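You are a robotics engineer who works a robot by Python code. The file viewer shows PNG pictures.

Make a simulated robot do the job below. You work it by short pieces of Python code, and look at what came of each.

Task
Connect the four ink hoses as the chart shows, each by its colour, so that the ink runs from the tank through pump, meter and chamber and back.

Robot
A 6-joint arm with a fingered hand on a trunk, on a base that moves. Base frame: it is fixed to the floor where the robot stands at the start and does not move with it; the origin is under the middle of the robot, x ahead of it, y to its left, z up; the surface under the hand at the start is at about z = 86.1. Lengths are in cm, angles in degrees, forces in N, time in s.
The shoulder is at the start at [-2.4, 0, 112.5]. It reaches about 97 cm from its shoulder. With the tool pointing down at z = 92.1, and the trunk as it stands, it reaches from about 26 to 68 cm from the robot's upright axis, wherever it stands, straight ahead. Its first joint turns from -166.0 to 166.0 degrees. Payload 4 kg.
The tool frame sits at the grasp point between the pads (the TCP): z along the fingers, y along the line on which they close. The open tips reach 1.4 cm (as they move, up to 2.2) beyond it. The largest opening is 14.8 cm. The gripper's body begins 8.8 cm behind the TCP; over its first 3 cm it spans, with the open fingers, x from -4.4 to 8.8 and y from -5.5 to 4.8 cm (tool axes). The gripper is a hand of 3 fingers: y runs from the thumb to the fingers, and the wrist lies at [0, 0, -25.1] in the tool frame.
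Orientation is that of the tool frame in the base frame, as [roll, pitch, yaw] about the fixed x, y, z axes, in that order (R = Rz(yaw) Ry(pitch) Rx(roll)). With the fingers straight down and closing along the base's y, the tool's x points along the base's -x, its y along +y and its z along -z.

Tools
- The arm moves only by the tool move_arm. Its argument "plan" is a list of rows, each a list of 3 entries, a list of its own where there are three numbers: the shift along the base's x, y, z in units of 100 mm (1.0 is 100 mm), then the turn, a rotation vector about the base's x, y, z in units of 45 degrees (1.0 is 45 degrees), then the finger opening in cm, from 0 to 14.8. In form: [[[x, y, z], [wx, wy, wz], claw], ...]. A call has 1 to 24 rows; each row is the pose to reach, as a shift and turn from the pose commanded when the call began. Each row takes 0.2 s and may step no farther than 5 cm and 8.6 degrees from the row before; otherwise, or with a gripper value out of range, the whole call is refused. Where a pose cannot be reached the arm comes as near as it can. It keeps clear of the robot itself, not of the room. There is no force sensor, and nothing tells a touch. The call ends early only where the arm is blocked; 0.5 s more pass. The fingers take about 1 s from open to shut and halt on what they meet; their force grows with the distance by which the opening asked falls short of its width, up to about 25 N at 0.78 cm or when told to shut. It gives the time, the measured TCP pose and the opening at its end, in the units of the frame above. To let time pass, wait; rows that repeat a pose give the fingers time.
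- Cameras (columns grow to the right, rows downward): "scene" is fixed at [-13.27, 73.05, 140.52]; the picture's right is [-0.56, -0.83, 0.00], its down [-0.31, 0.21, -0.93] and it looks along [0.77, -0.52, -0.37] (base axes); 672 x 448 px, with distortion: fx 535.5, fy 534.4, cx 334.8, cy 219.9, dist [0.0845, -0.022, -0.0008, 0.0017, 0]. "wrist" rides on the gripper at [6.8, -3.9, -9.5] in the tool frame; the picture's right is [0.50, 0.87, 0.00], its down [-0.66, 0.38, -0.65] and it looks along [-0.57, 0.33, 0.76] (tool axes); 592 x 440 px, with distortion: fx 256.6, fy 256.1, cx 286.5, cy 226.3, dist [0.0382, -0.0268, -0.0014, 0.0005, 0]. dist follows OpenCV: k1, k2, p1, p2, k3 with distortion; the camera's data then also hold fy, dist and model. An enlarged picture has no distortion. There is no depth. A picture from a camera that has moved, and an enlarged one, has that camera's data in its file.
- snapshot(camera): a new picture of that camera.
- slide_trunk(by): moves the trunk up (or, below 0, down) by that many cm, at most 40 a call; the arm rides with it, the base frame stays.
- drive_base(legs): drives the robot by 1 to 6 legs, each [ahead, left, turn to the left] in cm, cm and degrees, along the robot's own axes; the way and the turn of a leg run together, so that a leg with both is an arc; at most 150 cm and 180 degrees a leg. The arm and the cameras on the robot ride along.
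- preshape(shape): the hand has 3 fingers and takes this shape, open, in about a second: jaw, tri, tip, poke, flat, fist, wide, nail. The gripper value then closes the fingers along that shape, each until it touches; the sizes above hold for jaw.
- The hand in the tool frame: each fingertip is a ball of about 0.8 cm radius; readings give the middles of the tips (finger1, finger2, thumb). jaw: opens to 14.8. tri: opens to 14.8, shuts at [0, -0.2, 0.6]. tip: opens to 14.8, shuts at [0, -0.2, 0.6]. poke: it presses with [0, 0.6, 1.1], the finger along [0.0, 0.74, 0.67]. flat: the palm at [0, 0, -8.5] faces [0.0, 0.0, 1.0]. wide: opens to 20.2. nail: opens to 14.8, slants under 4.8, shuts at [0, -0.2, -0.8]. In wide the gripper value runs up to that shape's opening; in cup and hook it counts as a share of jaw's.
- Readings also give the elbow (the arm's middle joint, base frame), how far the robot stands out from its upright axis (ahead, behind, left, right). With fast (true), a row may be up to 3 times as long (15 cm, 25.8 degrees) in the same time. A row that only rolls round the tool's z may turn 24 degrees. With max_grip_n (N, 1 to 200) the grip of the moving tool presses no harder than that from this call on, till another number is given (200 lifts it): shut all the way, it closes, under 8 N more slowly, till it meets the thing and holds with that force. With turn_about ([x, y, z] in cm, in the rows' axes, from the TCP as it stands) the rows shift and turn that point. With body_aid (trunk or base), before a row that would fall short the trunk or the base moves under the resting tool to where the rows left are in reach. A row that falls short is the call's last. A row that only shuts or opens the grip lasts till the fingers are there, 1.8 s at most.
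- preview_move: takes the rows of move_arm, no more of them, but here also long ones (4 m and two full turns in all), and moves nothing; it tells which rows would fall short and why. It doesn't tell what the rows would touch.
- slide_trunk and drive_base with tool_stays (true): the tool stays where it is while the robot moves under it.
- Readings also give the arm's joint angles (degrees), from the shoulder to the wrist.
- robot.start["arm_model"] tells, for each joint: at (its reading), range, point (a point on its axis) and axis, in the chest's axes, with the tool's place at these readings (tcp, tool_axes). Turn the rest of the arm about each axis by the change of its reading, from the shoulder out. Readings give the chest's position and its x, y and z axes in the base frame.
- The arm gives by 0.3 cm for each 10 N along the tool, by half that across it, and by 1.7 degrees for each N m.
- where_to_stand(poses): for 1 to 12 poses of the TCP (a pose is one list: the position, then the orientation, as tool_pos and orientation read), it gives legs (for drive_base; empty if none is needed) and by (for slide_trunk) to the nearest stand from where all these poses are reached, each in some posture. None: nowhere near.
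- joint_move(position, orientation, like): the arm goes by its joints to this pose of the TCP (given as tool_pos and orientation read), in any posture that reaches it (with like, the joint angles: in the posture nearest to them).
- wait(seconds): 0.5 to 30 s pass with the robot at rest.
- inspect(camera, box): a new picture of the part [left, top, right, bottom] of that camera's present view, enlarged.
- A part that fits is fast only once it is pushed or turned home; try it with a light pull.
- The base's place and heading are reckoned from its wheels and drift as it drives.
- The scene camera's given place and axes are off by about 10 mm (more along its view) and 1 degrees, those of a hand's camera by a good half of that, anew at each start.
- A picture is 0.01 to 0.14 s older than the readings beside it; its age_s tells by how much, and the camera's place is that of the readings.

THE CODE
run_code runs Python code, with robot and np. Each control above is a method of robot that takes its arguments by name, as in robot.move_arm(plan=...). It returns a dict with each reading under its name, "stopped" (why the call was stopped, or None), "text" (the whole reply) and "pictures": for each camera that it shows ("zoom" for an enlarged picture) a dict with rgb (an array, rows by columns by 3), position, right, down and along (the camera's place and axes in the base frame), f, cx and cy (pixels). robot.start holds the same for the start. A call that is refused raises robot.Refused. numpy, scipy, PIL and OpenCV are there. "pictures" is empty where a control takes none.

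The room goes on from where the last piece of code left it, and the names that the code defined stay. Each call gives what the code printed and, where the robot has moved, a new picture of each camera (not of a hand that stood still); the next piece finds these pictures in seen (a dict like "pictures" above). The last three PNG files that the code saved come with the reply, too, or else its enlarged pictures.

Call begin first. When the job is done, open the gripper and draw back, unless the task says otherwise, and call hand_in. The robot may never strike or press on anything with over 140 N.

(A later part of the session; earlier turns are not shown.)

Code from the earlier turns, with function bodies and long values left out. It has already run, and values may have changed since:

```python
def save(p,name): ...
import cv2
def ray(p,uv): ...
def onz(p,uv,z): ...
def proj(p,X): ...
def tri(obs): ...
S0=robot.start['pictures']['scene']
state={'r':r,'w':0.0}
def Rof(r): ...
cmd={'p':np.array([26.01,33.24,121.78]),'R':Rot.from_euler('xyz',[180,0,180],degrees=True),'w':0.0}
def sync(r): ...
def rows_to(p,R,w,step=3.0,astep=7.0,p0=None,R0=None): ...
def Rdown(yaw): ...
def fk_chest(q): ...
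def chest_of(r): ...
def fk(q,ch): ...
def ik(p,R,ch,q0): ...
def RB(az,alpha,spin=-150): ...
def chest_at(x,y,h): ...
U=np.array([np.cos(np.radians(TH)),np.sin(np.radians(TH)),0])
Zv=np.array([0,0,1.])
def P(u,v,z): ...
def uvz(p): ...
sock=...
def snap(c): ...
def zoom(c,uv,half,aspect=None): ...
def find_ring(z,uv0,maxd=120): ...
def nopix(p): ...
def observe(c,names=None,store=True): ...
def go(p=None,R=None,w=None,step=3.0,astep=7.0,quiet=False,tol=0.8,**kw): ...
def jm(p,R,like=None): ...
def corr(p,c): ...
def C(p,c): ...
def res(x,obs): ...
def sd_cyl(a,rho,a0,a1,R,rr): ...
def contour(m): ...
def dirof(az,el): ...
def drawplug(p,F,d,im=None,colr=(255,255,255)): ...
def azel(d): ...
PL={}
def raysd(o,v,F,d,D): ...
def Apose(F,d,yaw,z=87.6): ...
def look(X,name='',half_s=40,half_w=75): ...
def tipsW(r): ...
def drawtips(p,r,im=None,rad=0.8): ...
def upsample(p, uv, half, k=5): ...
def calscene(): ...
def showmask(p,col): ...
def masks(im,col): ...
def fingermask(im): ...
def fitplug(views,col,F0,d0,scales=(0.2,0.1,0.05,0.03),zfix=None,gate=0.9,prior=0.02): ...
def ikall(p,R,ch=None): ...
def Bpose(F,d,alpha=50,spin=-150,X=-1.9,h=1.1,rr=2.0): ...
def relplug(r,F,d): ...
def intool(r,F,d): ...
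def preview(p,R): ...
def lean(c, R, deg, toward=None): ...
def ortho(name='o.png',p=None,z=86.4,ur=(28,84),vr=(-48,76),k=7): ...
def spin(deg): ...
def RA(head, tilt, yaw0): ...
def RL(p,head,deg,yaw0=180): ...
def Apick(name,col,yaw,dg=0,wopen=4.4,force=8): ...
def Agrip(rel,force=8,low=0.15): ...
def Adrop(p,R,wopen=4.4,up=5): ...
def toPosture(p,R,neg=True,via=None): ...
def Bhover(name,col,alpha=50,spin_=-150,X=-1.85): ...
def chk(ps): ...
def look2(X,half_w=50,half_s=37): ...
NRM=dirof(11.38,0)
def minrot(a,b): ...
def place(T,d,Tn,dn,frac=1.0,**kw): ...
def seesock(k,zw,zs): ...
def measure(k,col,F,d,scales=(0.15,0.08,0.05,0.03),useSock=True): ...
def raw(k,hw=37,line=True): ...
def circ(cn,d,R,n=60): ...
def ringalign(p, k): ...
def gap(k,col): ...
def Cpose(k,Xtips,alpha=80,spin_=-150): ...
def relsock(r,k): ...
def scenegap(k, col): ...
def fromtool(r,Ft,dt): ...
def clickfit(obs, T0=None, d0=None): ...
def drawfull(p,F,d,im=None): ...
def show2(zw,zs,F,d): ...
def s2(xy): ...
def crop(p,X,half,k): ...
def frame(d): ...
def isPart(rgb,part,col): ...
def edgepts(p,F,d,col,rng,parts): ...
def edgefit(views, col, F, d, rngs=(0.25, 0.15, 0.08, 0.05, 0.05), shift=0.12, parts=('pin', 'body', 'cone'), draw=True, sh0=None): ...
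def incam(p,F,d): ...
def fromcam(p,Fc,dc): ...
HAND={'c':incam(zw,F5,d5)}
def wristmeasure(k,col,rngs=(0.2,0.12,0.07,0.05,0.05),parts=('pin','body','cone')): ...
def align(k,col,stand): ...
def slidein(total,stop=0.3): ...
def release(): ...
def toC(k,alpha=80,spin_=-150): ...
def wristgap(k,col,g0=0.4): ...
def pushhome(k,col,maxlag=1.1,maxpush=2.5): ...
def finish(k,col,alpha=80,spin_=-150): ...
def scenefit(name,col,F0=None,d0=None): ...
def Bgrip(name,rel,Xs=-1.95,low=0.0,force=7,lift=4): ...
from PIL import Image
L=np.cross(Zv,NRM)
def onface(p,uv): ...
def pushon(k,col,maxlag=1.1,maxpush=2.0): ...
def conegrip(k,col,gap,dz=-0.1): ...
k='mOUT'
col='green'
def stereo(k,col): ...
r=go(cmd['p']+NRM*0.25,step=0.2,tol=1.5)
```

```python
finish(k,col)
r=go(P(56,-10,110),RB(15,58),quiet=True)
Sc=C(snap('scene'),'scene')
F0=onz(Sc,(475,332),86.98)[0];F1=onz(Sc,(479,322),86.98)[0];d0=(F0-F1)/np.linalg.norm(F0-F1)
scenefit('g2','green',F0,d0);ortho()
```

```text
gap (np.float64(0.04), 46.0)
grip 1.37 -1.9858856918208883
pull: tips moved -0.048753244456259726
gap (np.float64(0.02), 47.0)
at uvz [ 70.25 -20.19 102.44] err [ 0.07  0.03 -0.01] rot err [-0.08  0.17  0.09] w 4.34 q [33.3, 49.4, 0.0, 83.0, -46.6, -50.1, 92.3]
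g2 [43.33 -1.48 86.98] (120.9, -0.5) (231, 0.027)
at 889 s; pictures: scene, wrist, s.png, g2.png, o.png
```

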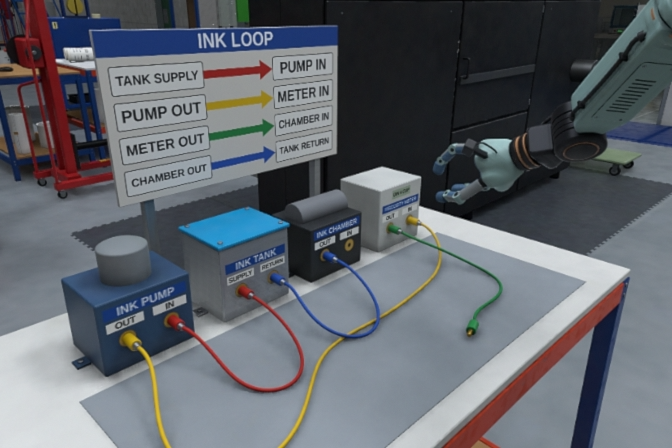

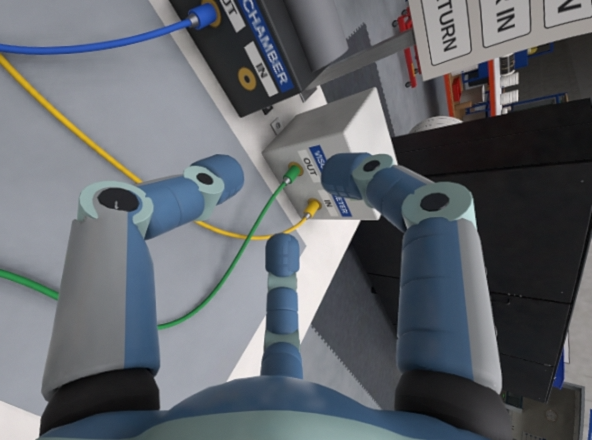

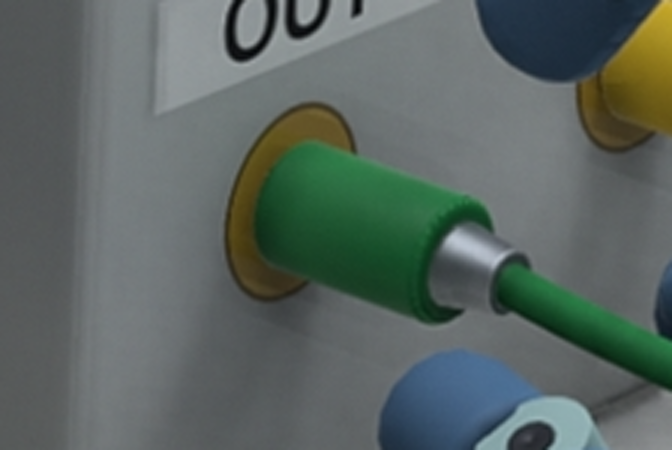

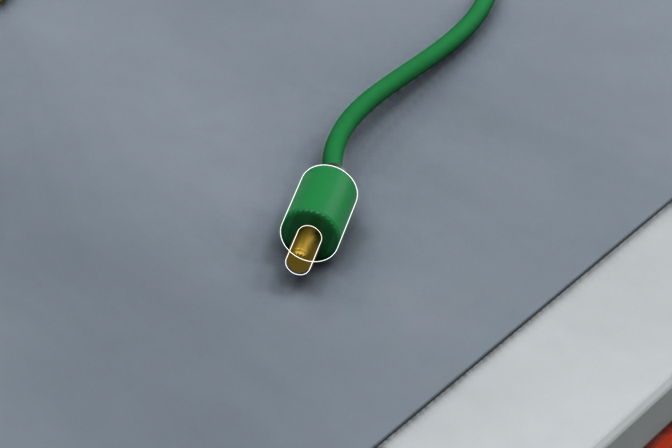

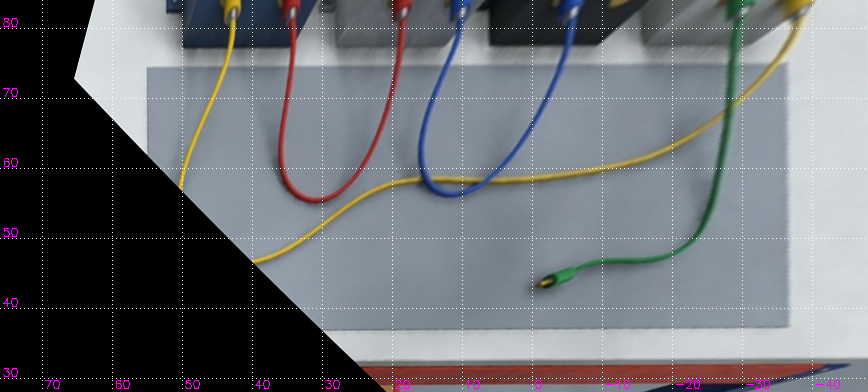

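```python
r=go(P(53,0,112),RB(15,55),quiet=True)
r=toPosture(P(52,2,112),Rdown(-70),neg=False)
rel=Apick('g2','green',-59.1,0)
```

```text
[array([ 10.88,  22.33,   0.  ,  76.2 ,   1.51,  73.96, -20.43])]
jm at [ 52.08   2.07 111.89] err [ 0.08  0.07 -0.11] [-0.02  0.1  -0.1 ] [10.9, 22.5, 0.0, 76.0, 1.6, 74.1, -20.5] None
at uvz [44.24 -2.5  90.14] err [ 0.02  0.1  -0.08] rot err [0.19 0.07 0.  ] w 4.3 q [17.3, 29.5, 0.0, 105.1, 4.1, 38.2, -40.5]
[43.24 -1.45 86.98] (121.2, -0.1) (226, 0.018)
[[ 1.25 -2.11  2.58]
 [-3.92 -2.04  2.5 ]
 [-1.35  2.44  2.57]]
at 896 s; pictures: scene, wrist, w.png, s.png
```

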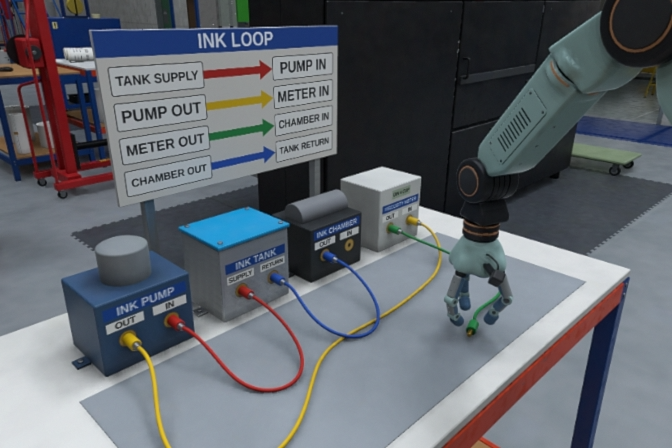

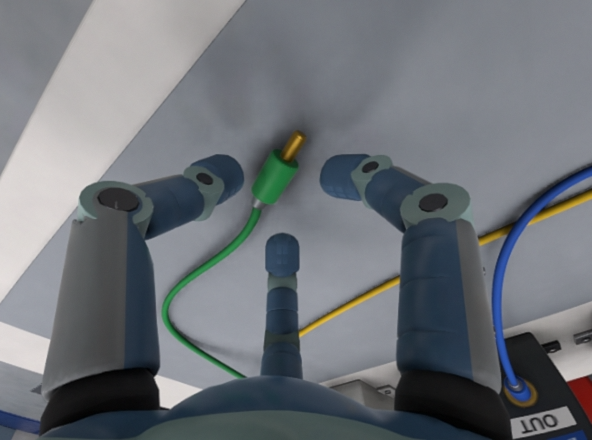

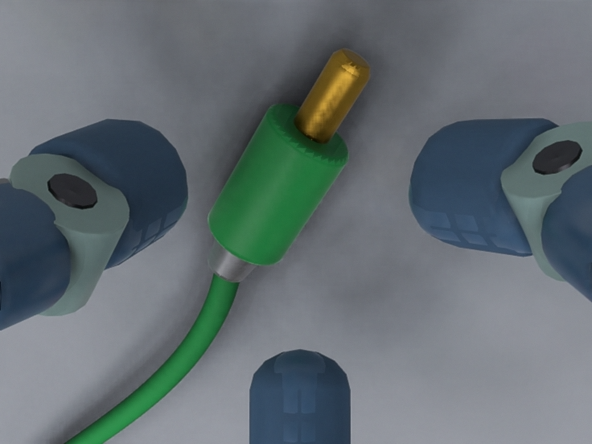

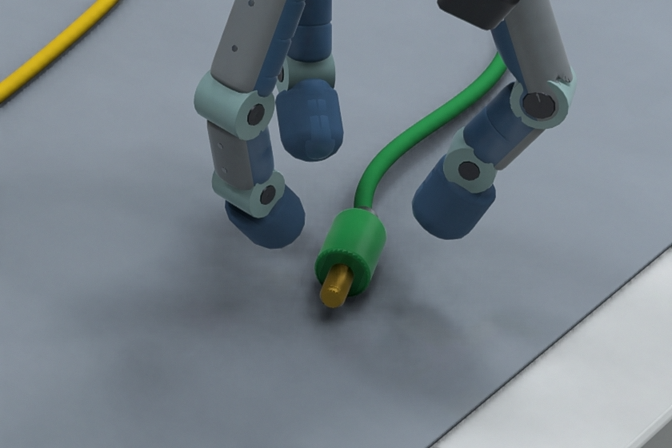

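```python
Agrip(rel)
r=state['r']
if r['width']>1.3:
    p=P(47,-2.5,92);r=go(p,RL(p,-75,0,0),step=1.5,quiet=True)
    p=P(55,-3.5,93.5);r=go(p,RL(p,-125,1,0),step=1.5,quiet=True);print(r['width'],r['fingertips'])
    p=P(65,-7.5,92);r=go(p,RL(p,-155,4,0),step=1.5);print(r['width'],r['fingertips'])
```

```text
at uvz [44.31 -2.61 87.85] err [ 0.09 -0.01 -0.02] rot err [ 0.22 -0.03 -0.  ] w 4.3 q [17.3, 32.1, 0.0, 105.3, 4.3, 35.4, -40.9]
2.13 [[1.61, 0.96, 0.6], [-1.83, 1.09, 0.64], [-0.02, -1.71, 0.61]]
2.25 [[1.61, 0.96, 0.6], [-1.74, 1.06, 0.43], [-0.02, -1.76, 0.63]]
2.27 [[1.62, 0.85, 0.6], [-1.67, 1.09, 0.56], [-0.02, -1.76, 0.63]]
at uvz [64.98 -7.59 91.87] err [-0.02 -0.09 -0.13] rot err [0.13 0.07 0.15] w 2.26 q [16.1, 57.6, 0.0, 44.3, 2.3, 66.8, 58.8]
2.26 [[1.6, 0.88, 0.52], [-1.67, 1.09, 0.56], [-0.02, -1.76, 0.63]]
at 905 s; pictures: scene, wrist
```

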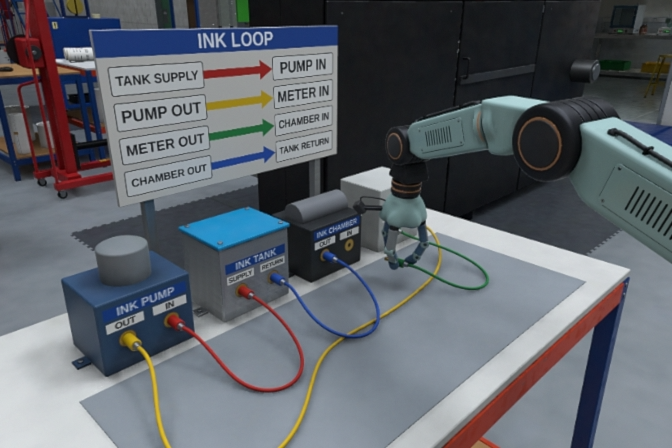

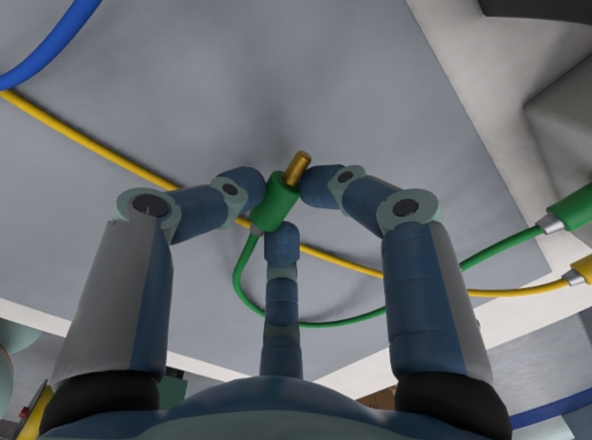

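```python
p=P(66.3,-7.5,92);state['zgrip']=88.0
Adrop(p,RL(p,-155,4.5,0),up=6)
r=go(P(60,-3,104),RL(P(60,-3,104),-120,2,0),quiet=True);r=go(P(53,2,112),Rdown(-100),quiet=True)
scenefit('g2','green',P(66.3,-7.5,86.98)+dirof(28,0)*1.3,dirof(28,0));ortho()
```

```text
2.26 [[1.6, 0.88, 0.52], [-1.67, 1.09, 0.56], [-0.02, -1.76, 0.63]]
at uvz [66.42 -7.57 88.32] err [ 0.12 -0.07  0.12] rot err [-0.18  0.24  0.11] w 2.26 q [15.6, 63.6, 0.0, 38.4, 1.9, 66.3, 59.5]
g2 [67.49 -6.41 86.98] (39.6, 0.2) (219, 0.015)
at 912 s; pictures: scene, wrist, g2.png, o.png
```

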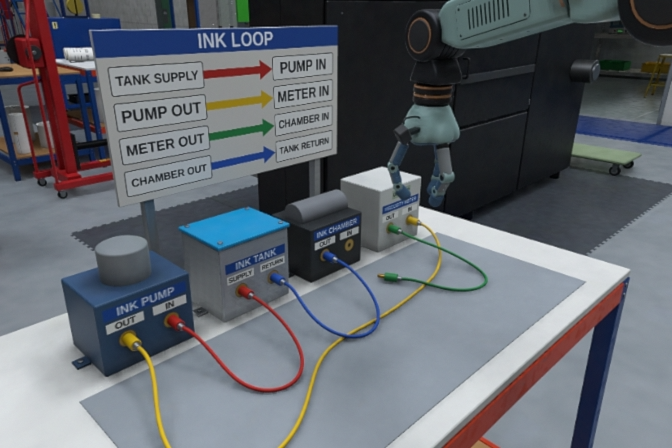

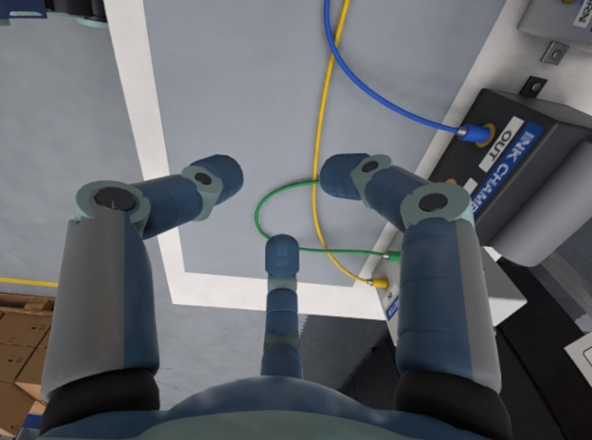

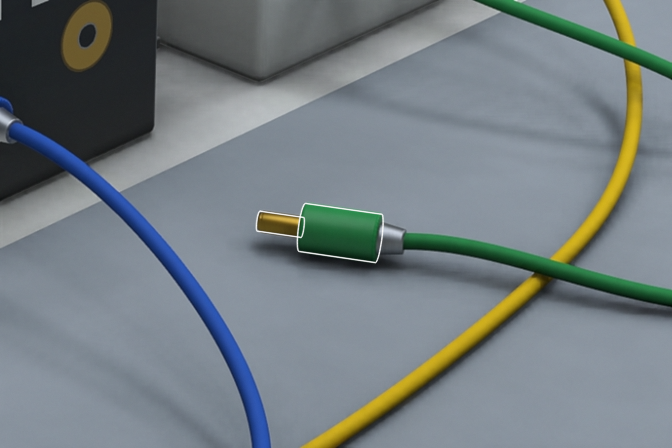

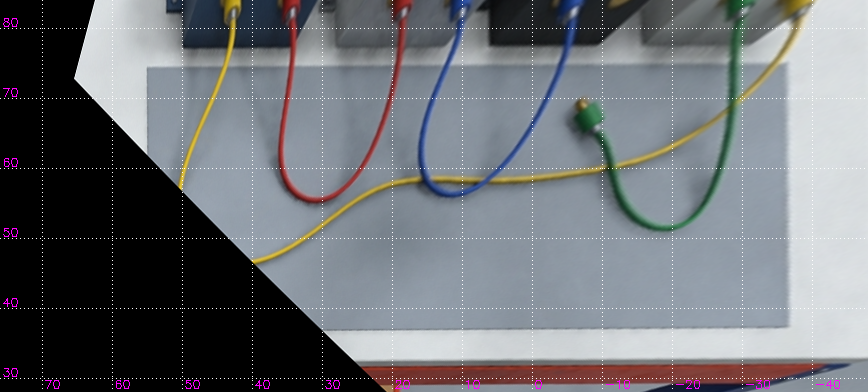

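```python
k='cIN';col='green'
r=toPosture(P(57,-5,108),RB(35,50),neg=True)
F,d=PL['g2'];c,R=Bpose(F,d,48,-150,-1.85)
chk([(c+[0,0,6],R),(c,R),(P(70,-5.9,92.8),RB(11.4,57)),(P(75,-5.9,92.8),RB(11.4,60)),Cpose(k,-4.5)])
rel=Bhover('g2','green',alpha=48)
```

```text
[array([  31.18,   21.17,    0.  ,  102.93, -104.09,  -43.84,  129.44])]
jm at [ 56.96  -5.09 107.79] err [-0.04 -0.09 -0.21] [ 0.15 -0.24  0.13] [31.3, 21.4, 0.0, 102.8, -103.8, -44.1, 129.0] None
[66.09 -7.17 94.31] [  27.93   46.21    0.     80.06 -105.24  -43.21  127.62] 0.0
[66.09 -7.17 88.31] [ 27.58  52.47   0.    78.84 -99.72 -41.85 120.44] 0.0
[70.  -5.9 92.8] [ 18.83  45.13   0.    91.75 -42.33 -26.5   90.52] 0.0
[75.  -5.9 92.8] [ 17.45  50.9    0.    80.72 -43.68 -24.51  93.84] 0.0
[72.67 -5.82 91.47] [ 18.63  57.37   0.    88.73 -23.4  -55.95  72.72] 0.0
at uvz [66.02 -7.23 90.29] err [-0.07 -0.06 -0.02] rot err [-0.23  0.12 -0.16] w 3.61 q [27.7, 50.3, 0.0, 79.4, -101.6, -42.0, 122.9]
[67.51 -6.36 86.98] (39.2, 0.1) (168, 0.013)
[[ 0.45 -0.07  4.74]
 [-2.18 -2.34  1.83]
 [-2.27  2.18  1.91]]
at 919 s; pictures: scene, wrist, s.png, w.png
```

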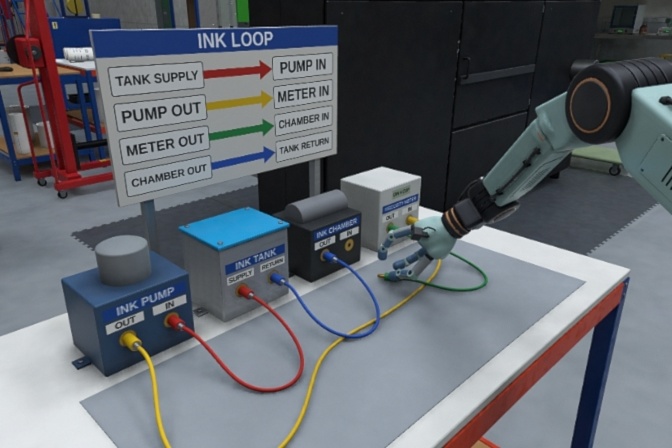

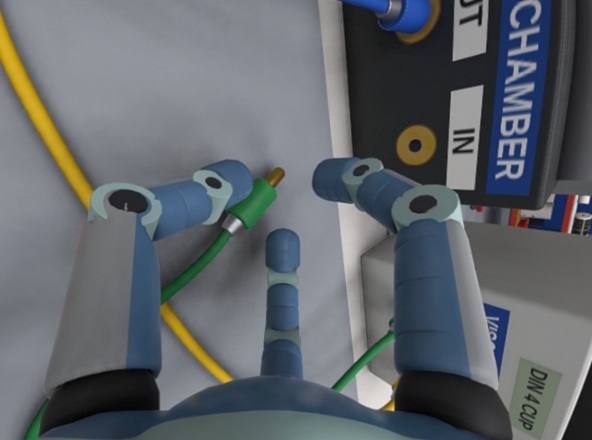

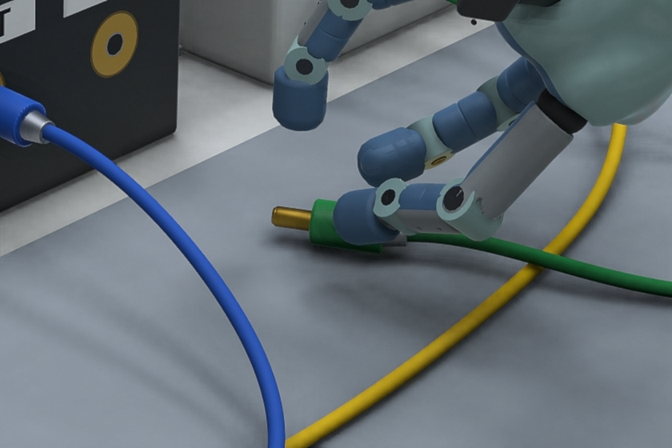

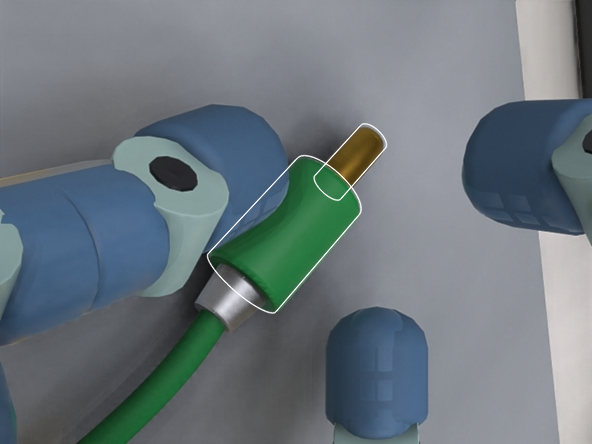

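```python
r=Bgrip('g2',rel)
if r['width']>1.2:
    r=go(P(70.3,-6.0,92.8),RB(11.4,56),step=1.3,astep=4.5);print(r['width'],r['fingertips'])
    zw,zs=look2(cmd['p']+U,half_w=50);F,d=fromcam(zw,*HAND['c']);show2(zw,zs,F,d)
```

```text
at uvz [66.22 -6.95 88.48] err [-0.08  0.02  0.04] rot err [-0.19 -0.06 -0.49] w 3.61 q [27.2, 52.4, 0.0, 78.6, -100.0, -41.4, 121.2]
[[ 0.77  0.05  2.94]
 [-1.86 -2.2   0.03]
 [-1.78  2.27  0.19]]
at uvz [66.15 -6.96 88.35] err [-0.15  0.01  0.16] rot err [ 0.01  0.2  -0.13] w 2.1 q [27.2, 52.6, 0.0, 78.6, -99.9, -41.5, 121.0]
1.4 [[-0.11  0.16  1.65]
 [-1.42 -1.27  0.28]
 [-1.43  1.66  0.19]] [[0.93, 0.58, 0.62], [-1.42, 0.86, 0.56], [-0.01, -1.71, 0.63]]
1.55 [[0.8, 0.44, 0.46], [-1.42, 0.86, 0.56], [0.04, -1.59, 0.57]]
at uvz [70.28 -5.92 92.71] err [-0.02  0.08 -0.09] rot err [-0.04  0.08 -0.18] w 1.53 q [18.7, 45.5, 0.0, 90.2, -45.0, -24.7, 93.4]
1.53 [[0.74, 0.41, 0.37], [-1.42, 0.86, 0.56], [0.01, -1.58, 0.6]]
at 925 s; pictures: scene, wrist, w.png, s.png
```

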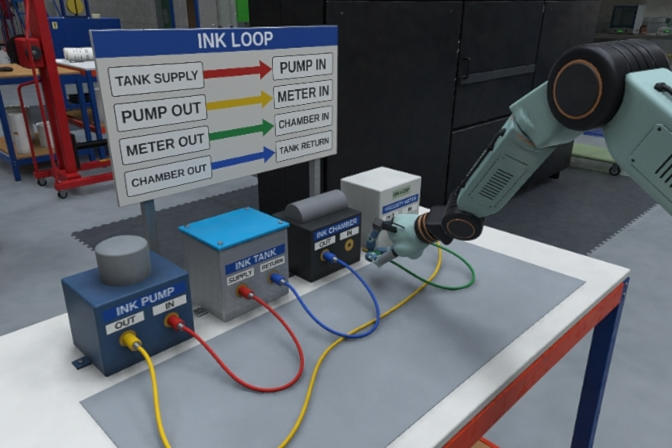

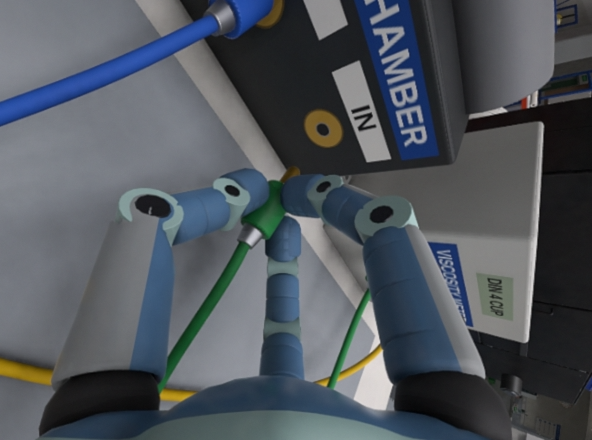

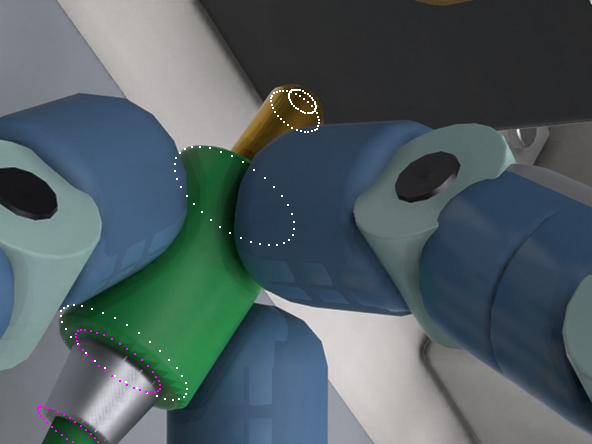

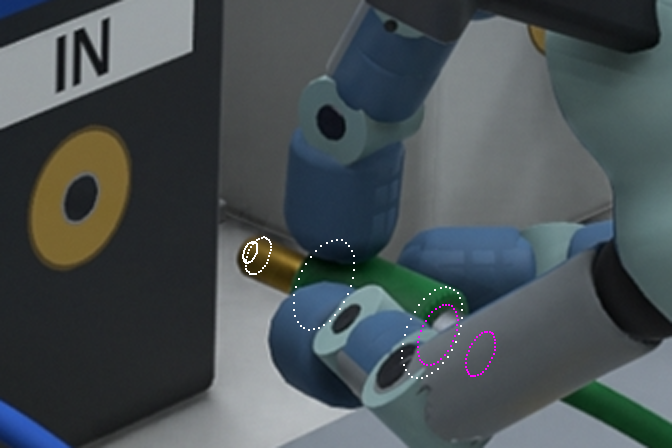

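```python
F5,d5=edgefit([zw,zs],'green',F,d,rngs=(0.2,0.15,0.1,0.08,0.05,0.05))
HAND['c']=incam(zw,F5,d5)
place(F5+1.62*d5,d5,sock[k]-NRM*1.7+Zv*0.15+L*0.05,NRM)
F2,d2=stereo(k,col)
```

```text
edgefit F [71.62 -5.72 91.78] (14.7, 3.0) n [86, 68] shift [ 0.07 -0.07] sd deg [0.44 0.3 ] rms 0.01
at uvz [73.09 -5.86 92.68] err [0.02 0.1  0.07] rot err [-0.26 -0.12 -0.28] w 1.48 q [16.4, 47.8, 0.0, 82.7, -48.6, -15.6, 100.9]
ring shifts (np.float64(-3.0), np.float64(2.0)) (np.float64(0.0), np.float64(0.0))
edgefit F [74.43 -5.73 91.41] (11.0, -0.7) n [94, 52] shift [ 0.01 -0.04] sd deg [0.45 0.29] rms 0.009
edgefit F [74.49 -5.78 91.34] (11.2, -0.6) n [93, 52] shift [ 0. -0.] sd deg [0.41 0.26] rms 0.01
tip-sock [-1.62  0.07  0.02] (11.0, -0.7)
tip-sock [-1.56  0.02 -0.06] (11.2, -0.6)
at 927 s; pictures: scene, wrist, g.png, w.png, s.png
```

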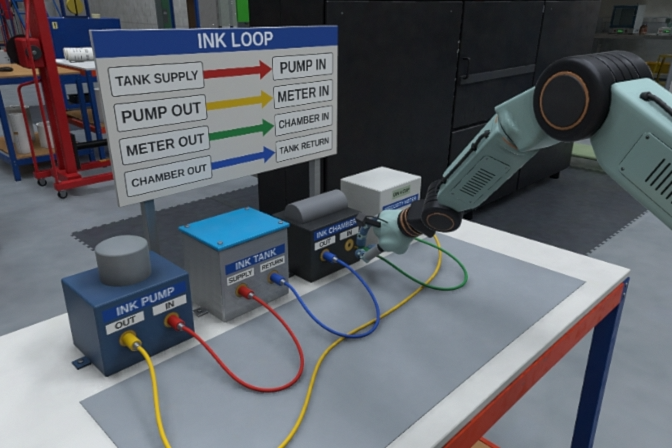

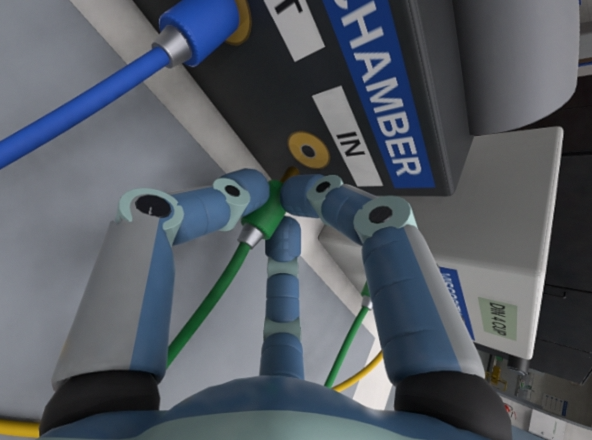

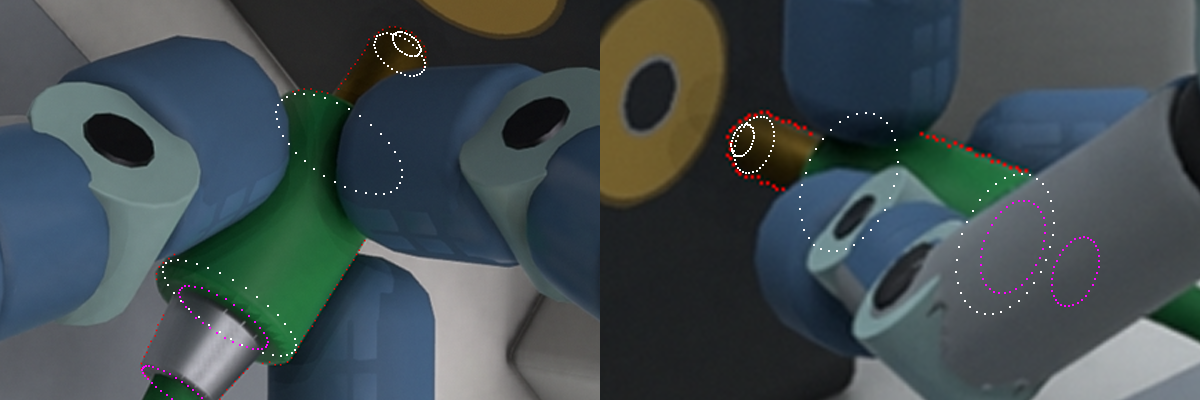

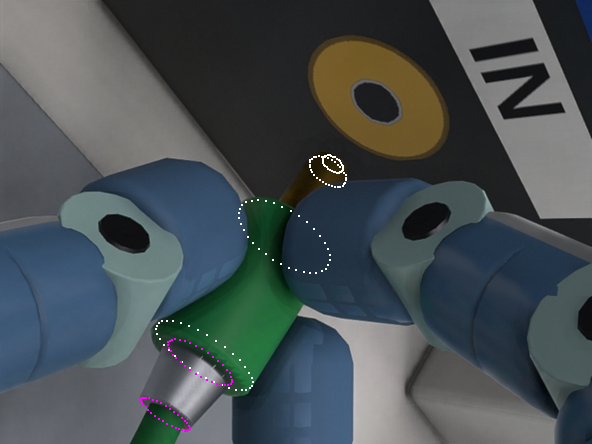

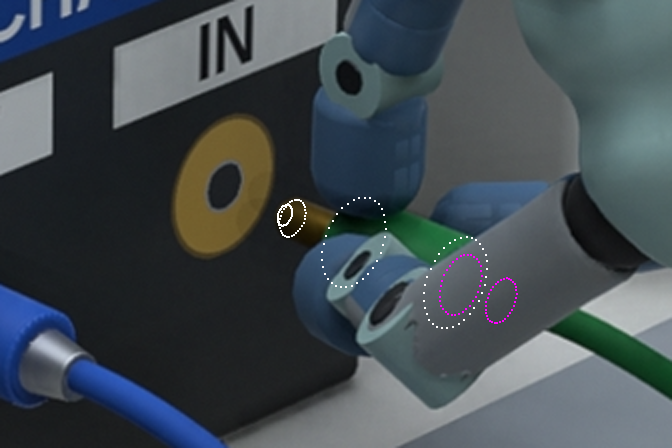

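```python
place(F2+1.62*d2,d2,sock[k]-NRM*0.4+Zv*0.01,NRM,step=0.5);raw(k)
```

```text
at uvz [74.29 -6.01 92.6 ] err [ 0.07 -0.03 -0.05] rot err [0.   0.22 0.11] w 1.52 q [16.4, 49.2, 0.0, 79.6, -54.1, -15.2, 106.5]
at 928 s; pictures: scene, wrist, w.png, s.png
```

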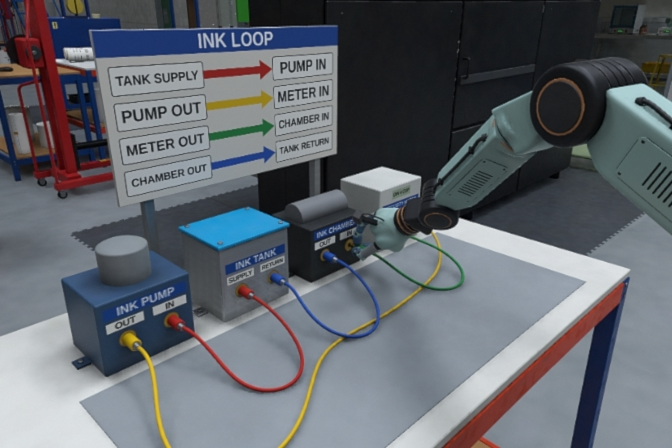

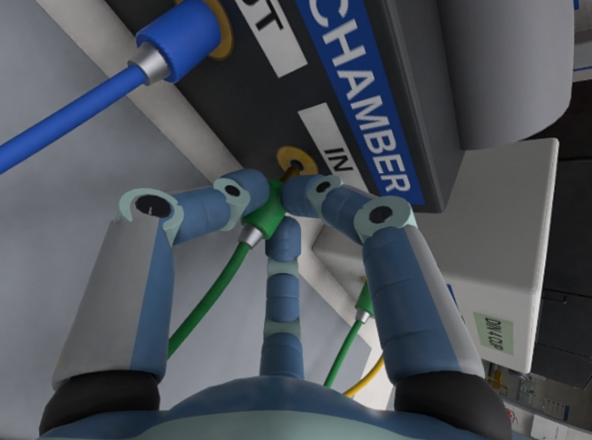

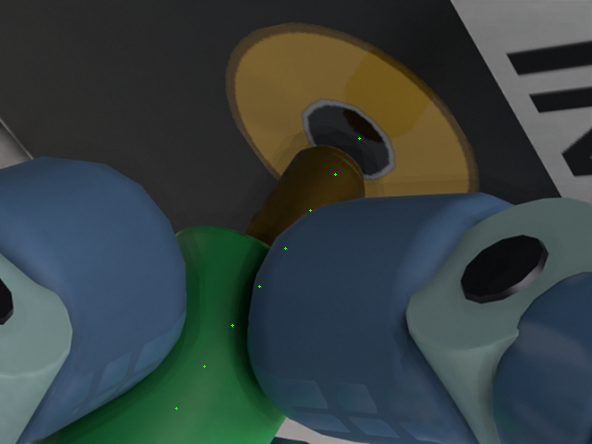

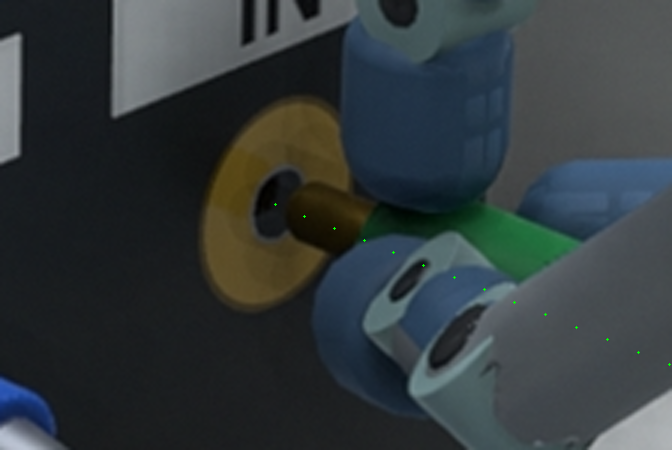

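```python
go(cmd['p']-Zv*0.02,quiet=True)
slidein(1.3);raw(k,line=False)
```

```text
at uvz [74.98 -6.04 92.7 ] err [-0.04 -0.06  0.07] rot err [0.06 0.27 0.08] w 1.45 q [16.2, 50.1, 0.0, 77.6, -57.2, -14.5, 109.8]
at uvz [75.1  -6.04 92.67] err [-0.17 -0.07  0.04] rot err [-0.08  0.42 -0.03] w 1.48 q [16.1, 50.4, 0.0, 76.9, -58.5, -14.2, 111.2]
at uvz [75.33 -5.89 92.62] err [-0.19  0.08 -0.01] rot err [0.1  0.44 0.11] w 1.5 q [16.1, 50.6, 0.0, 76.5, -59.6, -14.0, 112.4]
pushed 1.3 lag 0.18490320449321185 [[0.68, 0.39, 0.36], [-1.32, 0.89, 0.6], [-0.05, -1.59, 0.56]]
at 931 s; pictures: scene, wrist, w.png, s.png
```

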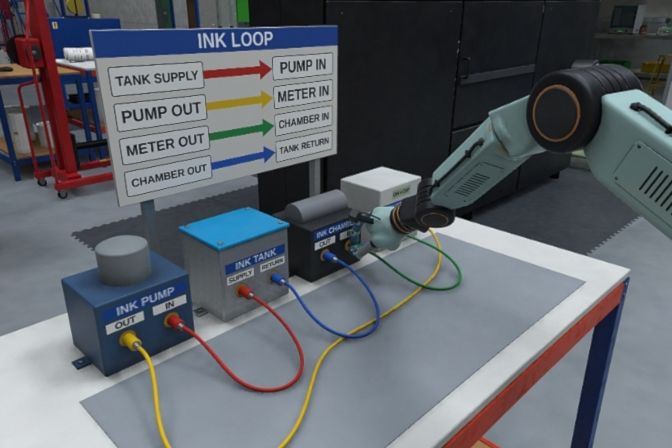

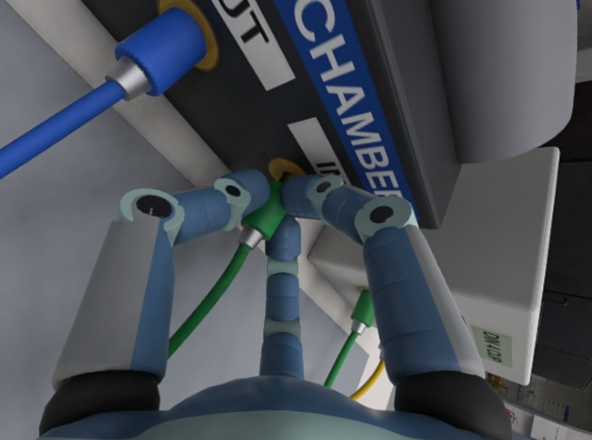

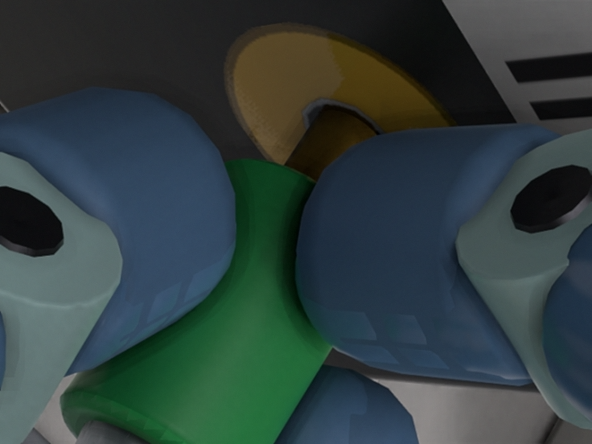

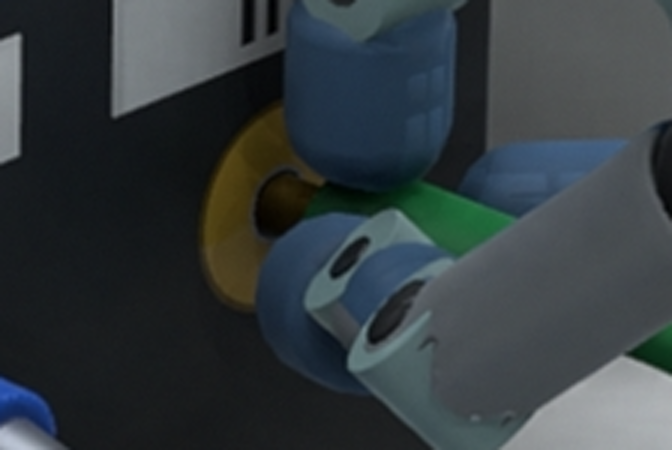

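```python
r=go(cmd['p']+NRM*0.25,step=0.2,tol=1.5);print(r['fingertips'])
release();print(scenegap(k,col));raw(k,hw=60)
```

```text
at uvz [75.69 -5.95 92.73] err [-0.07  0.02  0.1 ] rot err [-0.06  0.3  -0.19] w 1.49 q [15.9, 51.0, 0.0, 75.6, -60.7, -13.7, 113.6]
[[0.68, 0.39, 0.36], [-1.32, 0.89, 0.6], [-0.05, -1.59, 0.56]]
at uvz [72.49 -5.86 93.18] err [-0.07  0.13 -0.05] rot err [0.   0.22 0.01] w 4.0 q [16.8, 46.6, 0.0, 84.4, -49.2, -16.9, 101.2]
(np.float64(0.74), 55.0)
at 936 s; pictures: scene, wrist, w.png, s.png
```

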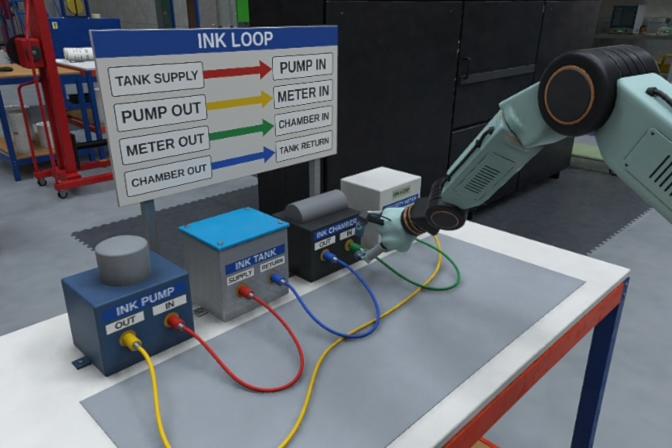

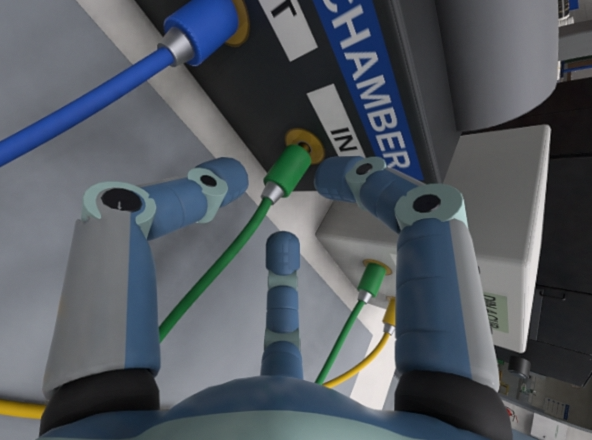

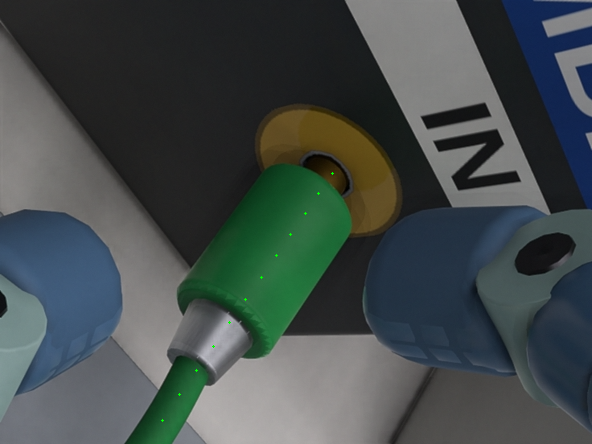

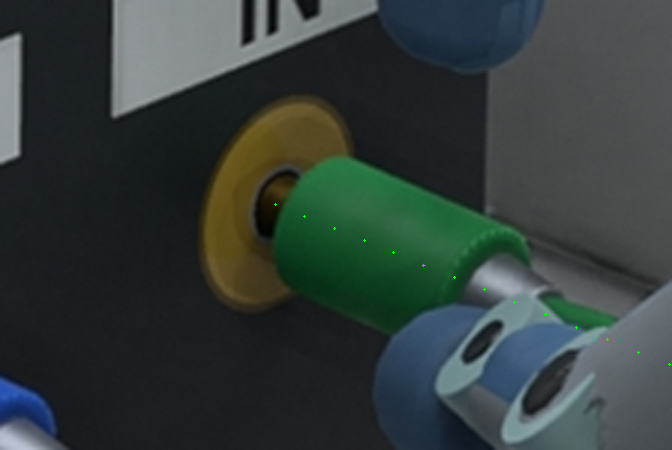

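```python
conegrip(k,col,0.72,dz=-0.05)
```

```text
[72.67 -5.82 91.47] [ 18.58  57.63   0.    88.2  -23.42 -55.68  72.83] 0.0
at uvz [72.63 -5.84 91.4 ] err [-0.04 -0.02 -0.07] rot err [-0.22  0.05  0.14] w 4.02 q [18.7, 57.6, 0.0, 88.3, -23.8, -55.7, 72.8]
[[-3.95 -0.1   2.62]
 [-4.66 -2.43 -1.47]
 [-4.64  2.36 -1.49]]
[[-3.92  0.1   2.12]
 [-4.41 -1.97 -1.33]
 [-4.54  1.93 -1.32]]
0.12 [[-4.02  0.07  1.16]
 [-4.35 -0.81 -0.39]
 [-4.45  0.82 -0.44]]
0.12 [[-4.02  0.08  1.16]
 [-4.35 -0.8  -0.39]
 [-4.44  0.83 -0.44]] (np.float64(0.66), 58.0)
at 943 s; pictures: scene, wrist, w.png, s.png
```

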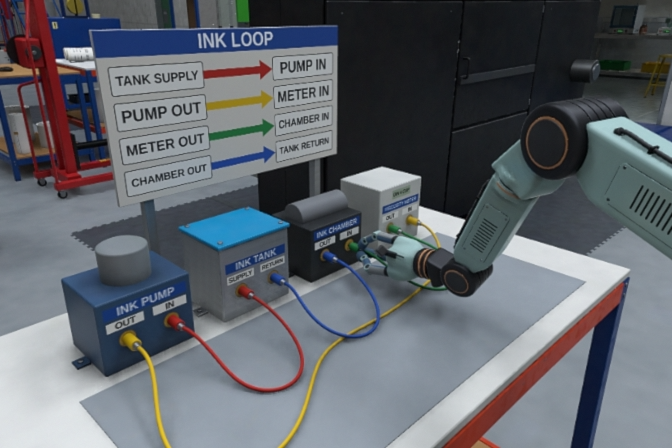

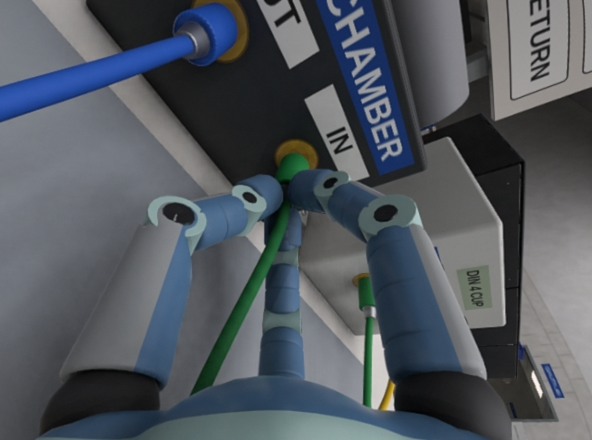

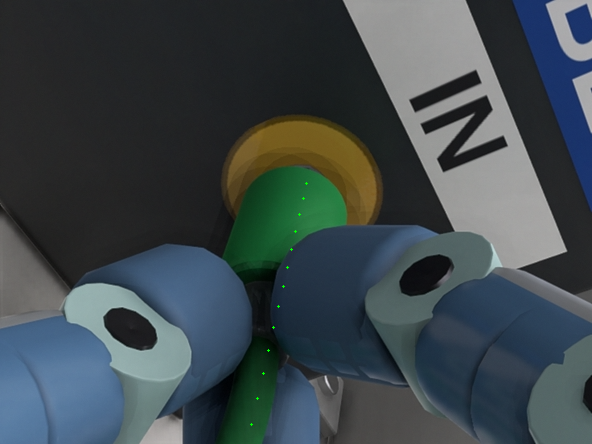

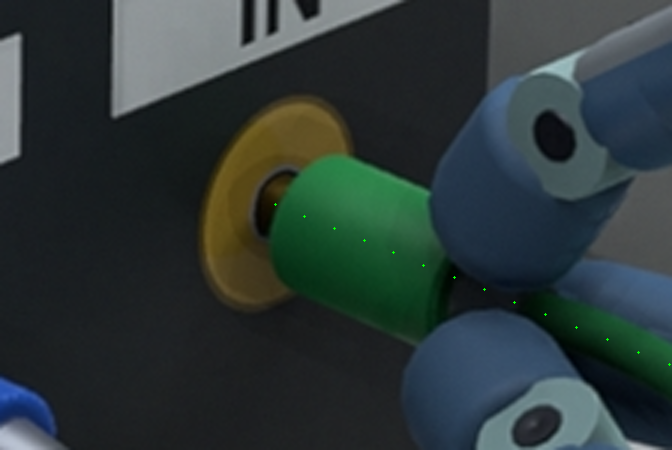

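```python
pushon(k,col,1.0,2.4)
```

```text
0.2 err [-0.18  0.05  0.14] tips [-3.98 -4.31 -4.41] 0.12 (np.float64(0.66), 59.0)
0.4 err [-0.39 -0.04  0.16] tips [-3.99 -4.32 -4.41] 0.12 (np.float64(0.56), 54.0)
0.6 err [-0.54 -0.03  0.18] tips [-3.94 -4.27 -4.36] 0.12 (np.float64(0.56), 54.0)
0.8 err [-0.56  0.08  0.1 ] tips [-3.76 -4.09 -4.19] 0.15 (np.float64(0.46), 48.0)
1.0 err [-0.45  0.01  0.27] tips [-3.45 -3.78 -3.87] 0.15 (np.float64(0.14), 49.0)
1.2 err [-0.6   0.01  0.26] tips [-3.4  -3.73 -3.83] 0.15 (np.float64(-0.02), 55.0)
1.4 err [-0.77 -0.    0.28] tips [-3.37 -3.75 -3.79] 0.15 (np.float64(-0.04), 56.0)
1.6 err [-0.96  0.01  0.29] tips [-3.46 -3.74 -3.78] 0.15 (np.float64(-0.04), 54.0)
1.8 err [-1.12 -0.06  0.2 ] tips [-3.43 -3.7  -3.75] 0.16 (np.float64(-0.04), 56.0)
at 949 s; pictures: scene, wrist, w.png, s.png
```

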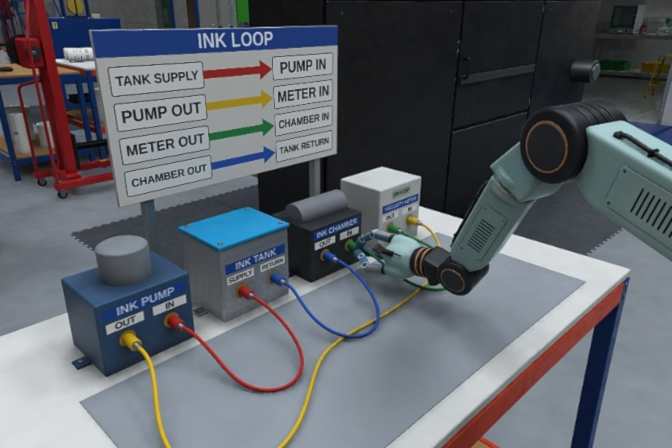

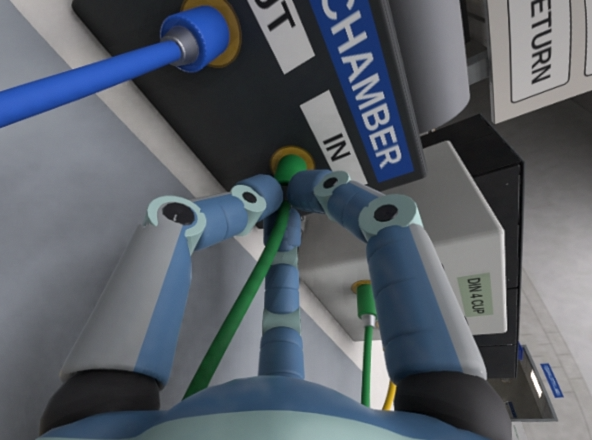

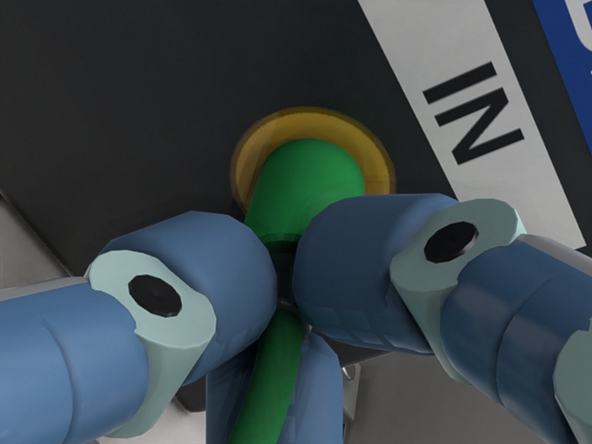

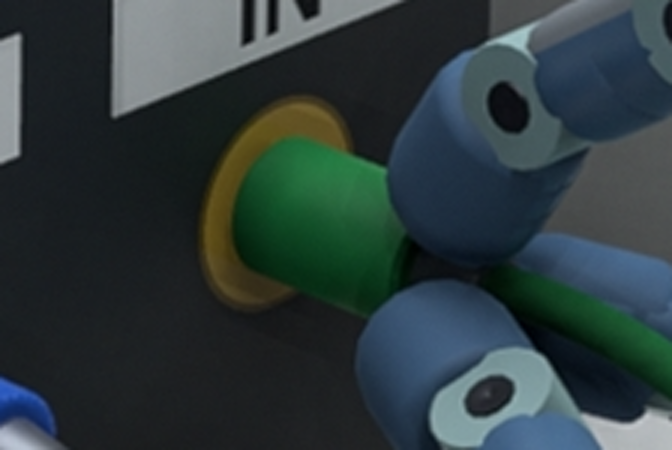

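```python
finish(k,col)
r=go(P(52,-4,114),RB(15,58),w=8,quiet=True)
robot.wait(seconds=5)
cols={'pOUT':'yellow','pIN':'red','tSUP':'red','tRET':'blue','cOUT':'blue','cIN':'green','mOUT':'green','mIN':'yellow'}
tiles=[]
for kk,cc in cols.items():
    print(kk,cc,scenegap(kk,cc))
    z=zoom('scene',proj(C(S0,'scene'),sock[kk]-NRM*1.0+Zv*1.0)[0],37)
    tiles.append(cv2.resize(z['rgb'][90:358,186:486],None,fx=1.2,fy=1.2,interpolation=cv2.INTER_CUBIC))
Image.fromarray(np.concatenate([np.concatenate(tiles[:4],1),np.concatenate(tiles[4:],1)],0)).save('all.png')
z=zoom('scene',(215,115),135);Image.fromarray(z['rgb']).save('chart.png')
ortho()
```

```text
gap (np.float64(-0.04), 54.0)
grip 1.4 -1.9169892101375698
pull: tips moved -0.03766759169674394
gap (np.float64(-0.04), 55.0)
at uvz [ 70.17  -5.84 102.5 ] err [ 0.09 -0.    0.03] rot err [-0.3   0.13  0.22] w 4.56 q [20.1, 41.5, 0.0, 99.5, -27.0, -51.5, 76.3]
pOUT yellow (np.float64(-0.08), 65.0)
pIN red (np.float64(-0.08), 41.0)
tSUP red (np.float64(-0.02), 38.0)
tRET blue (np.float64(-0.02), 77.0)
cOUT blue (np.float64(-0.0), 79.0)
cIN green (np.float64(-0.02), 57.0)
mOUT green (np.float64(0.02), 48.0)
mIN yellow (np.float64(0.08), 33.0)
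at 967 s; pictures: scene, wrist, all.png, chart.png, o.png
```

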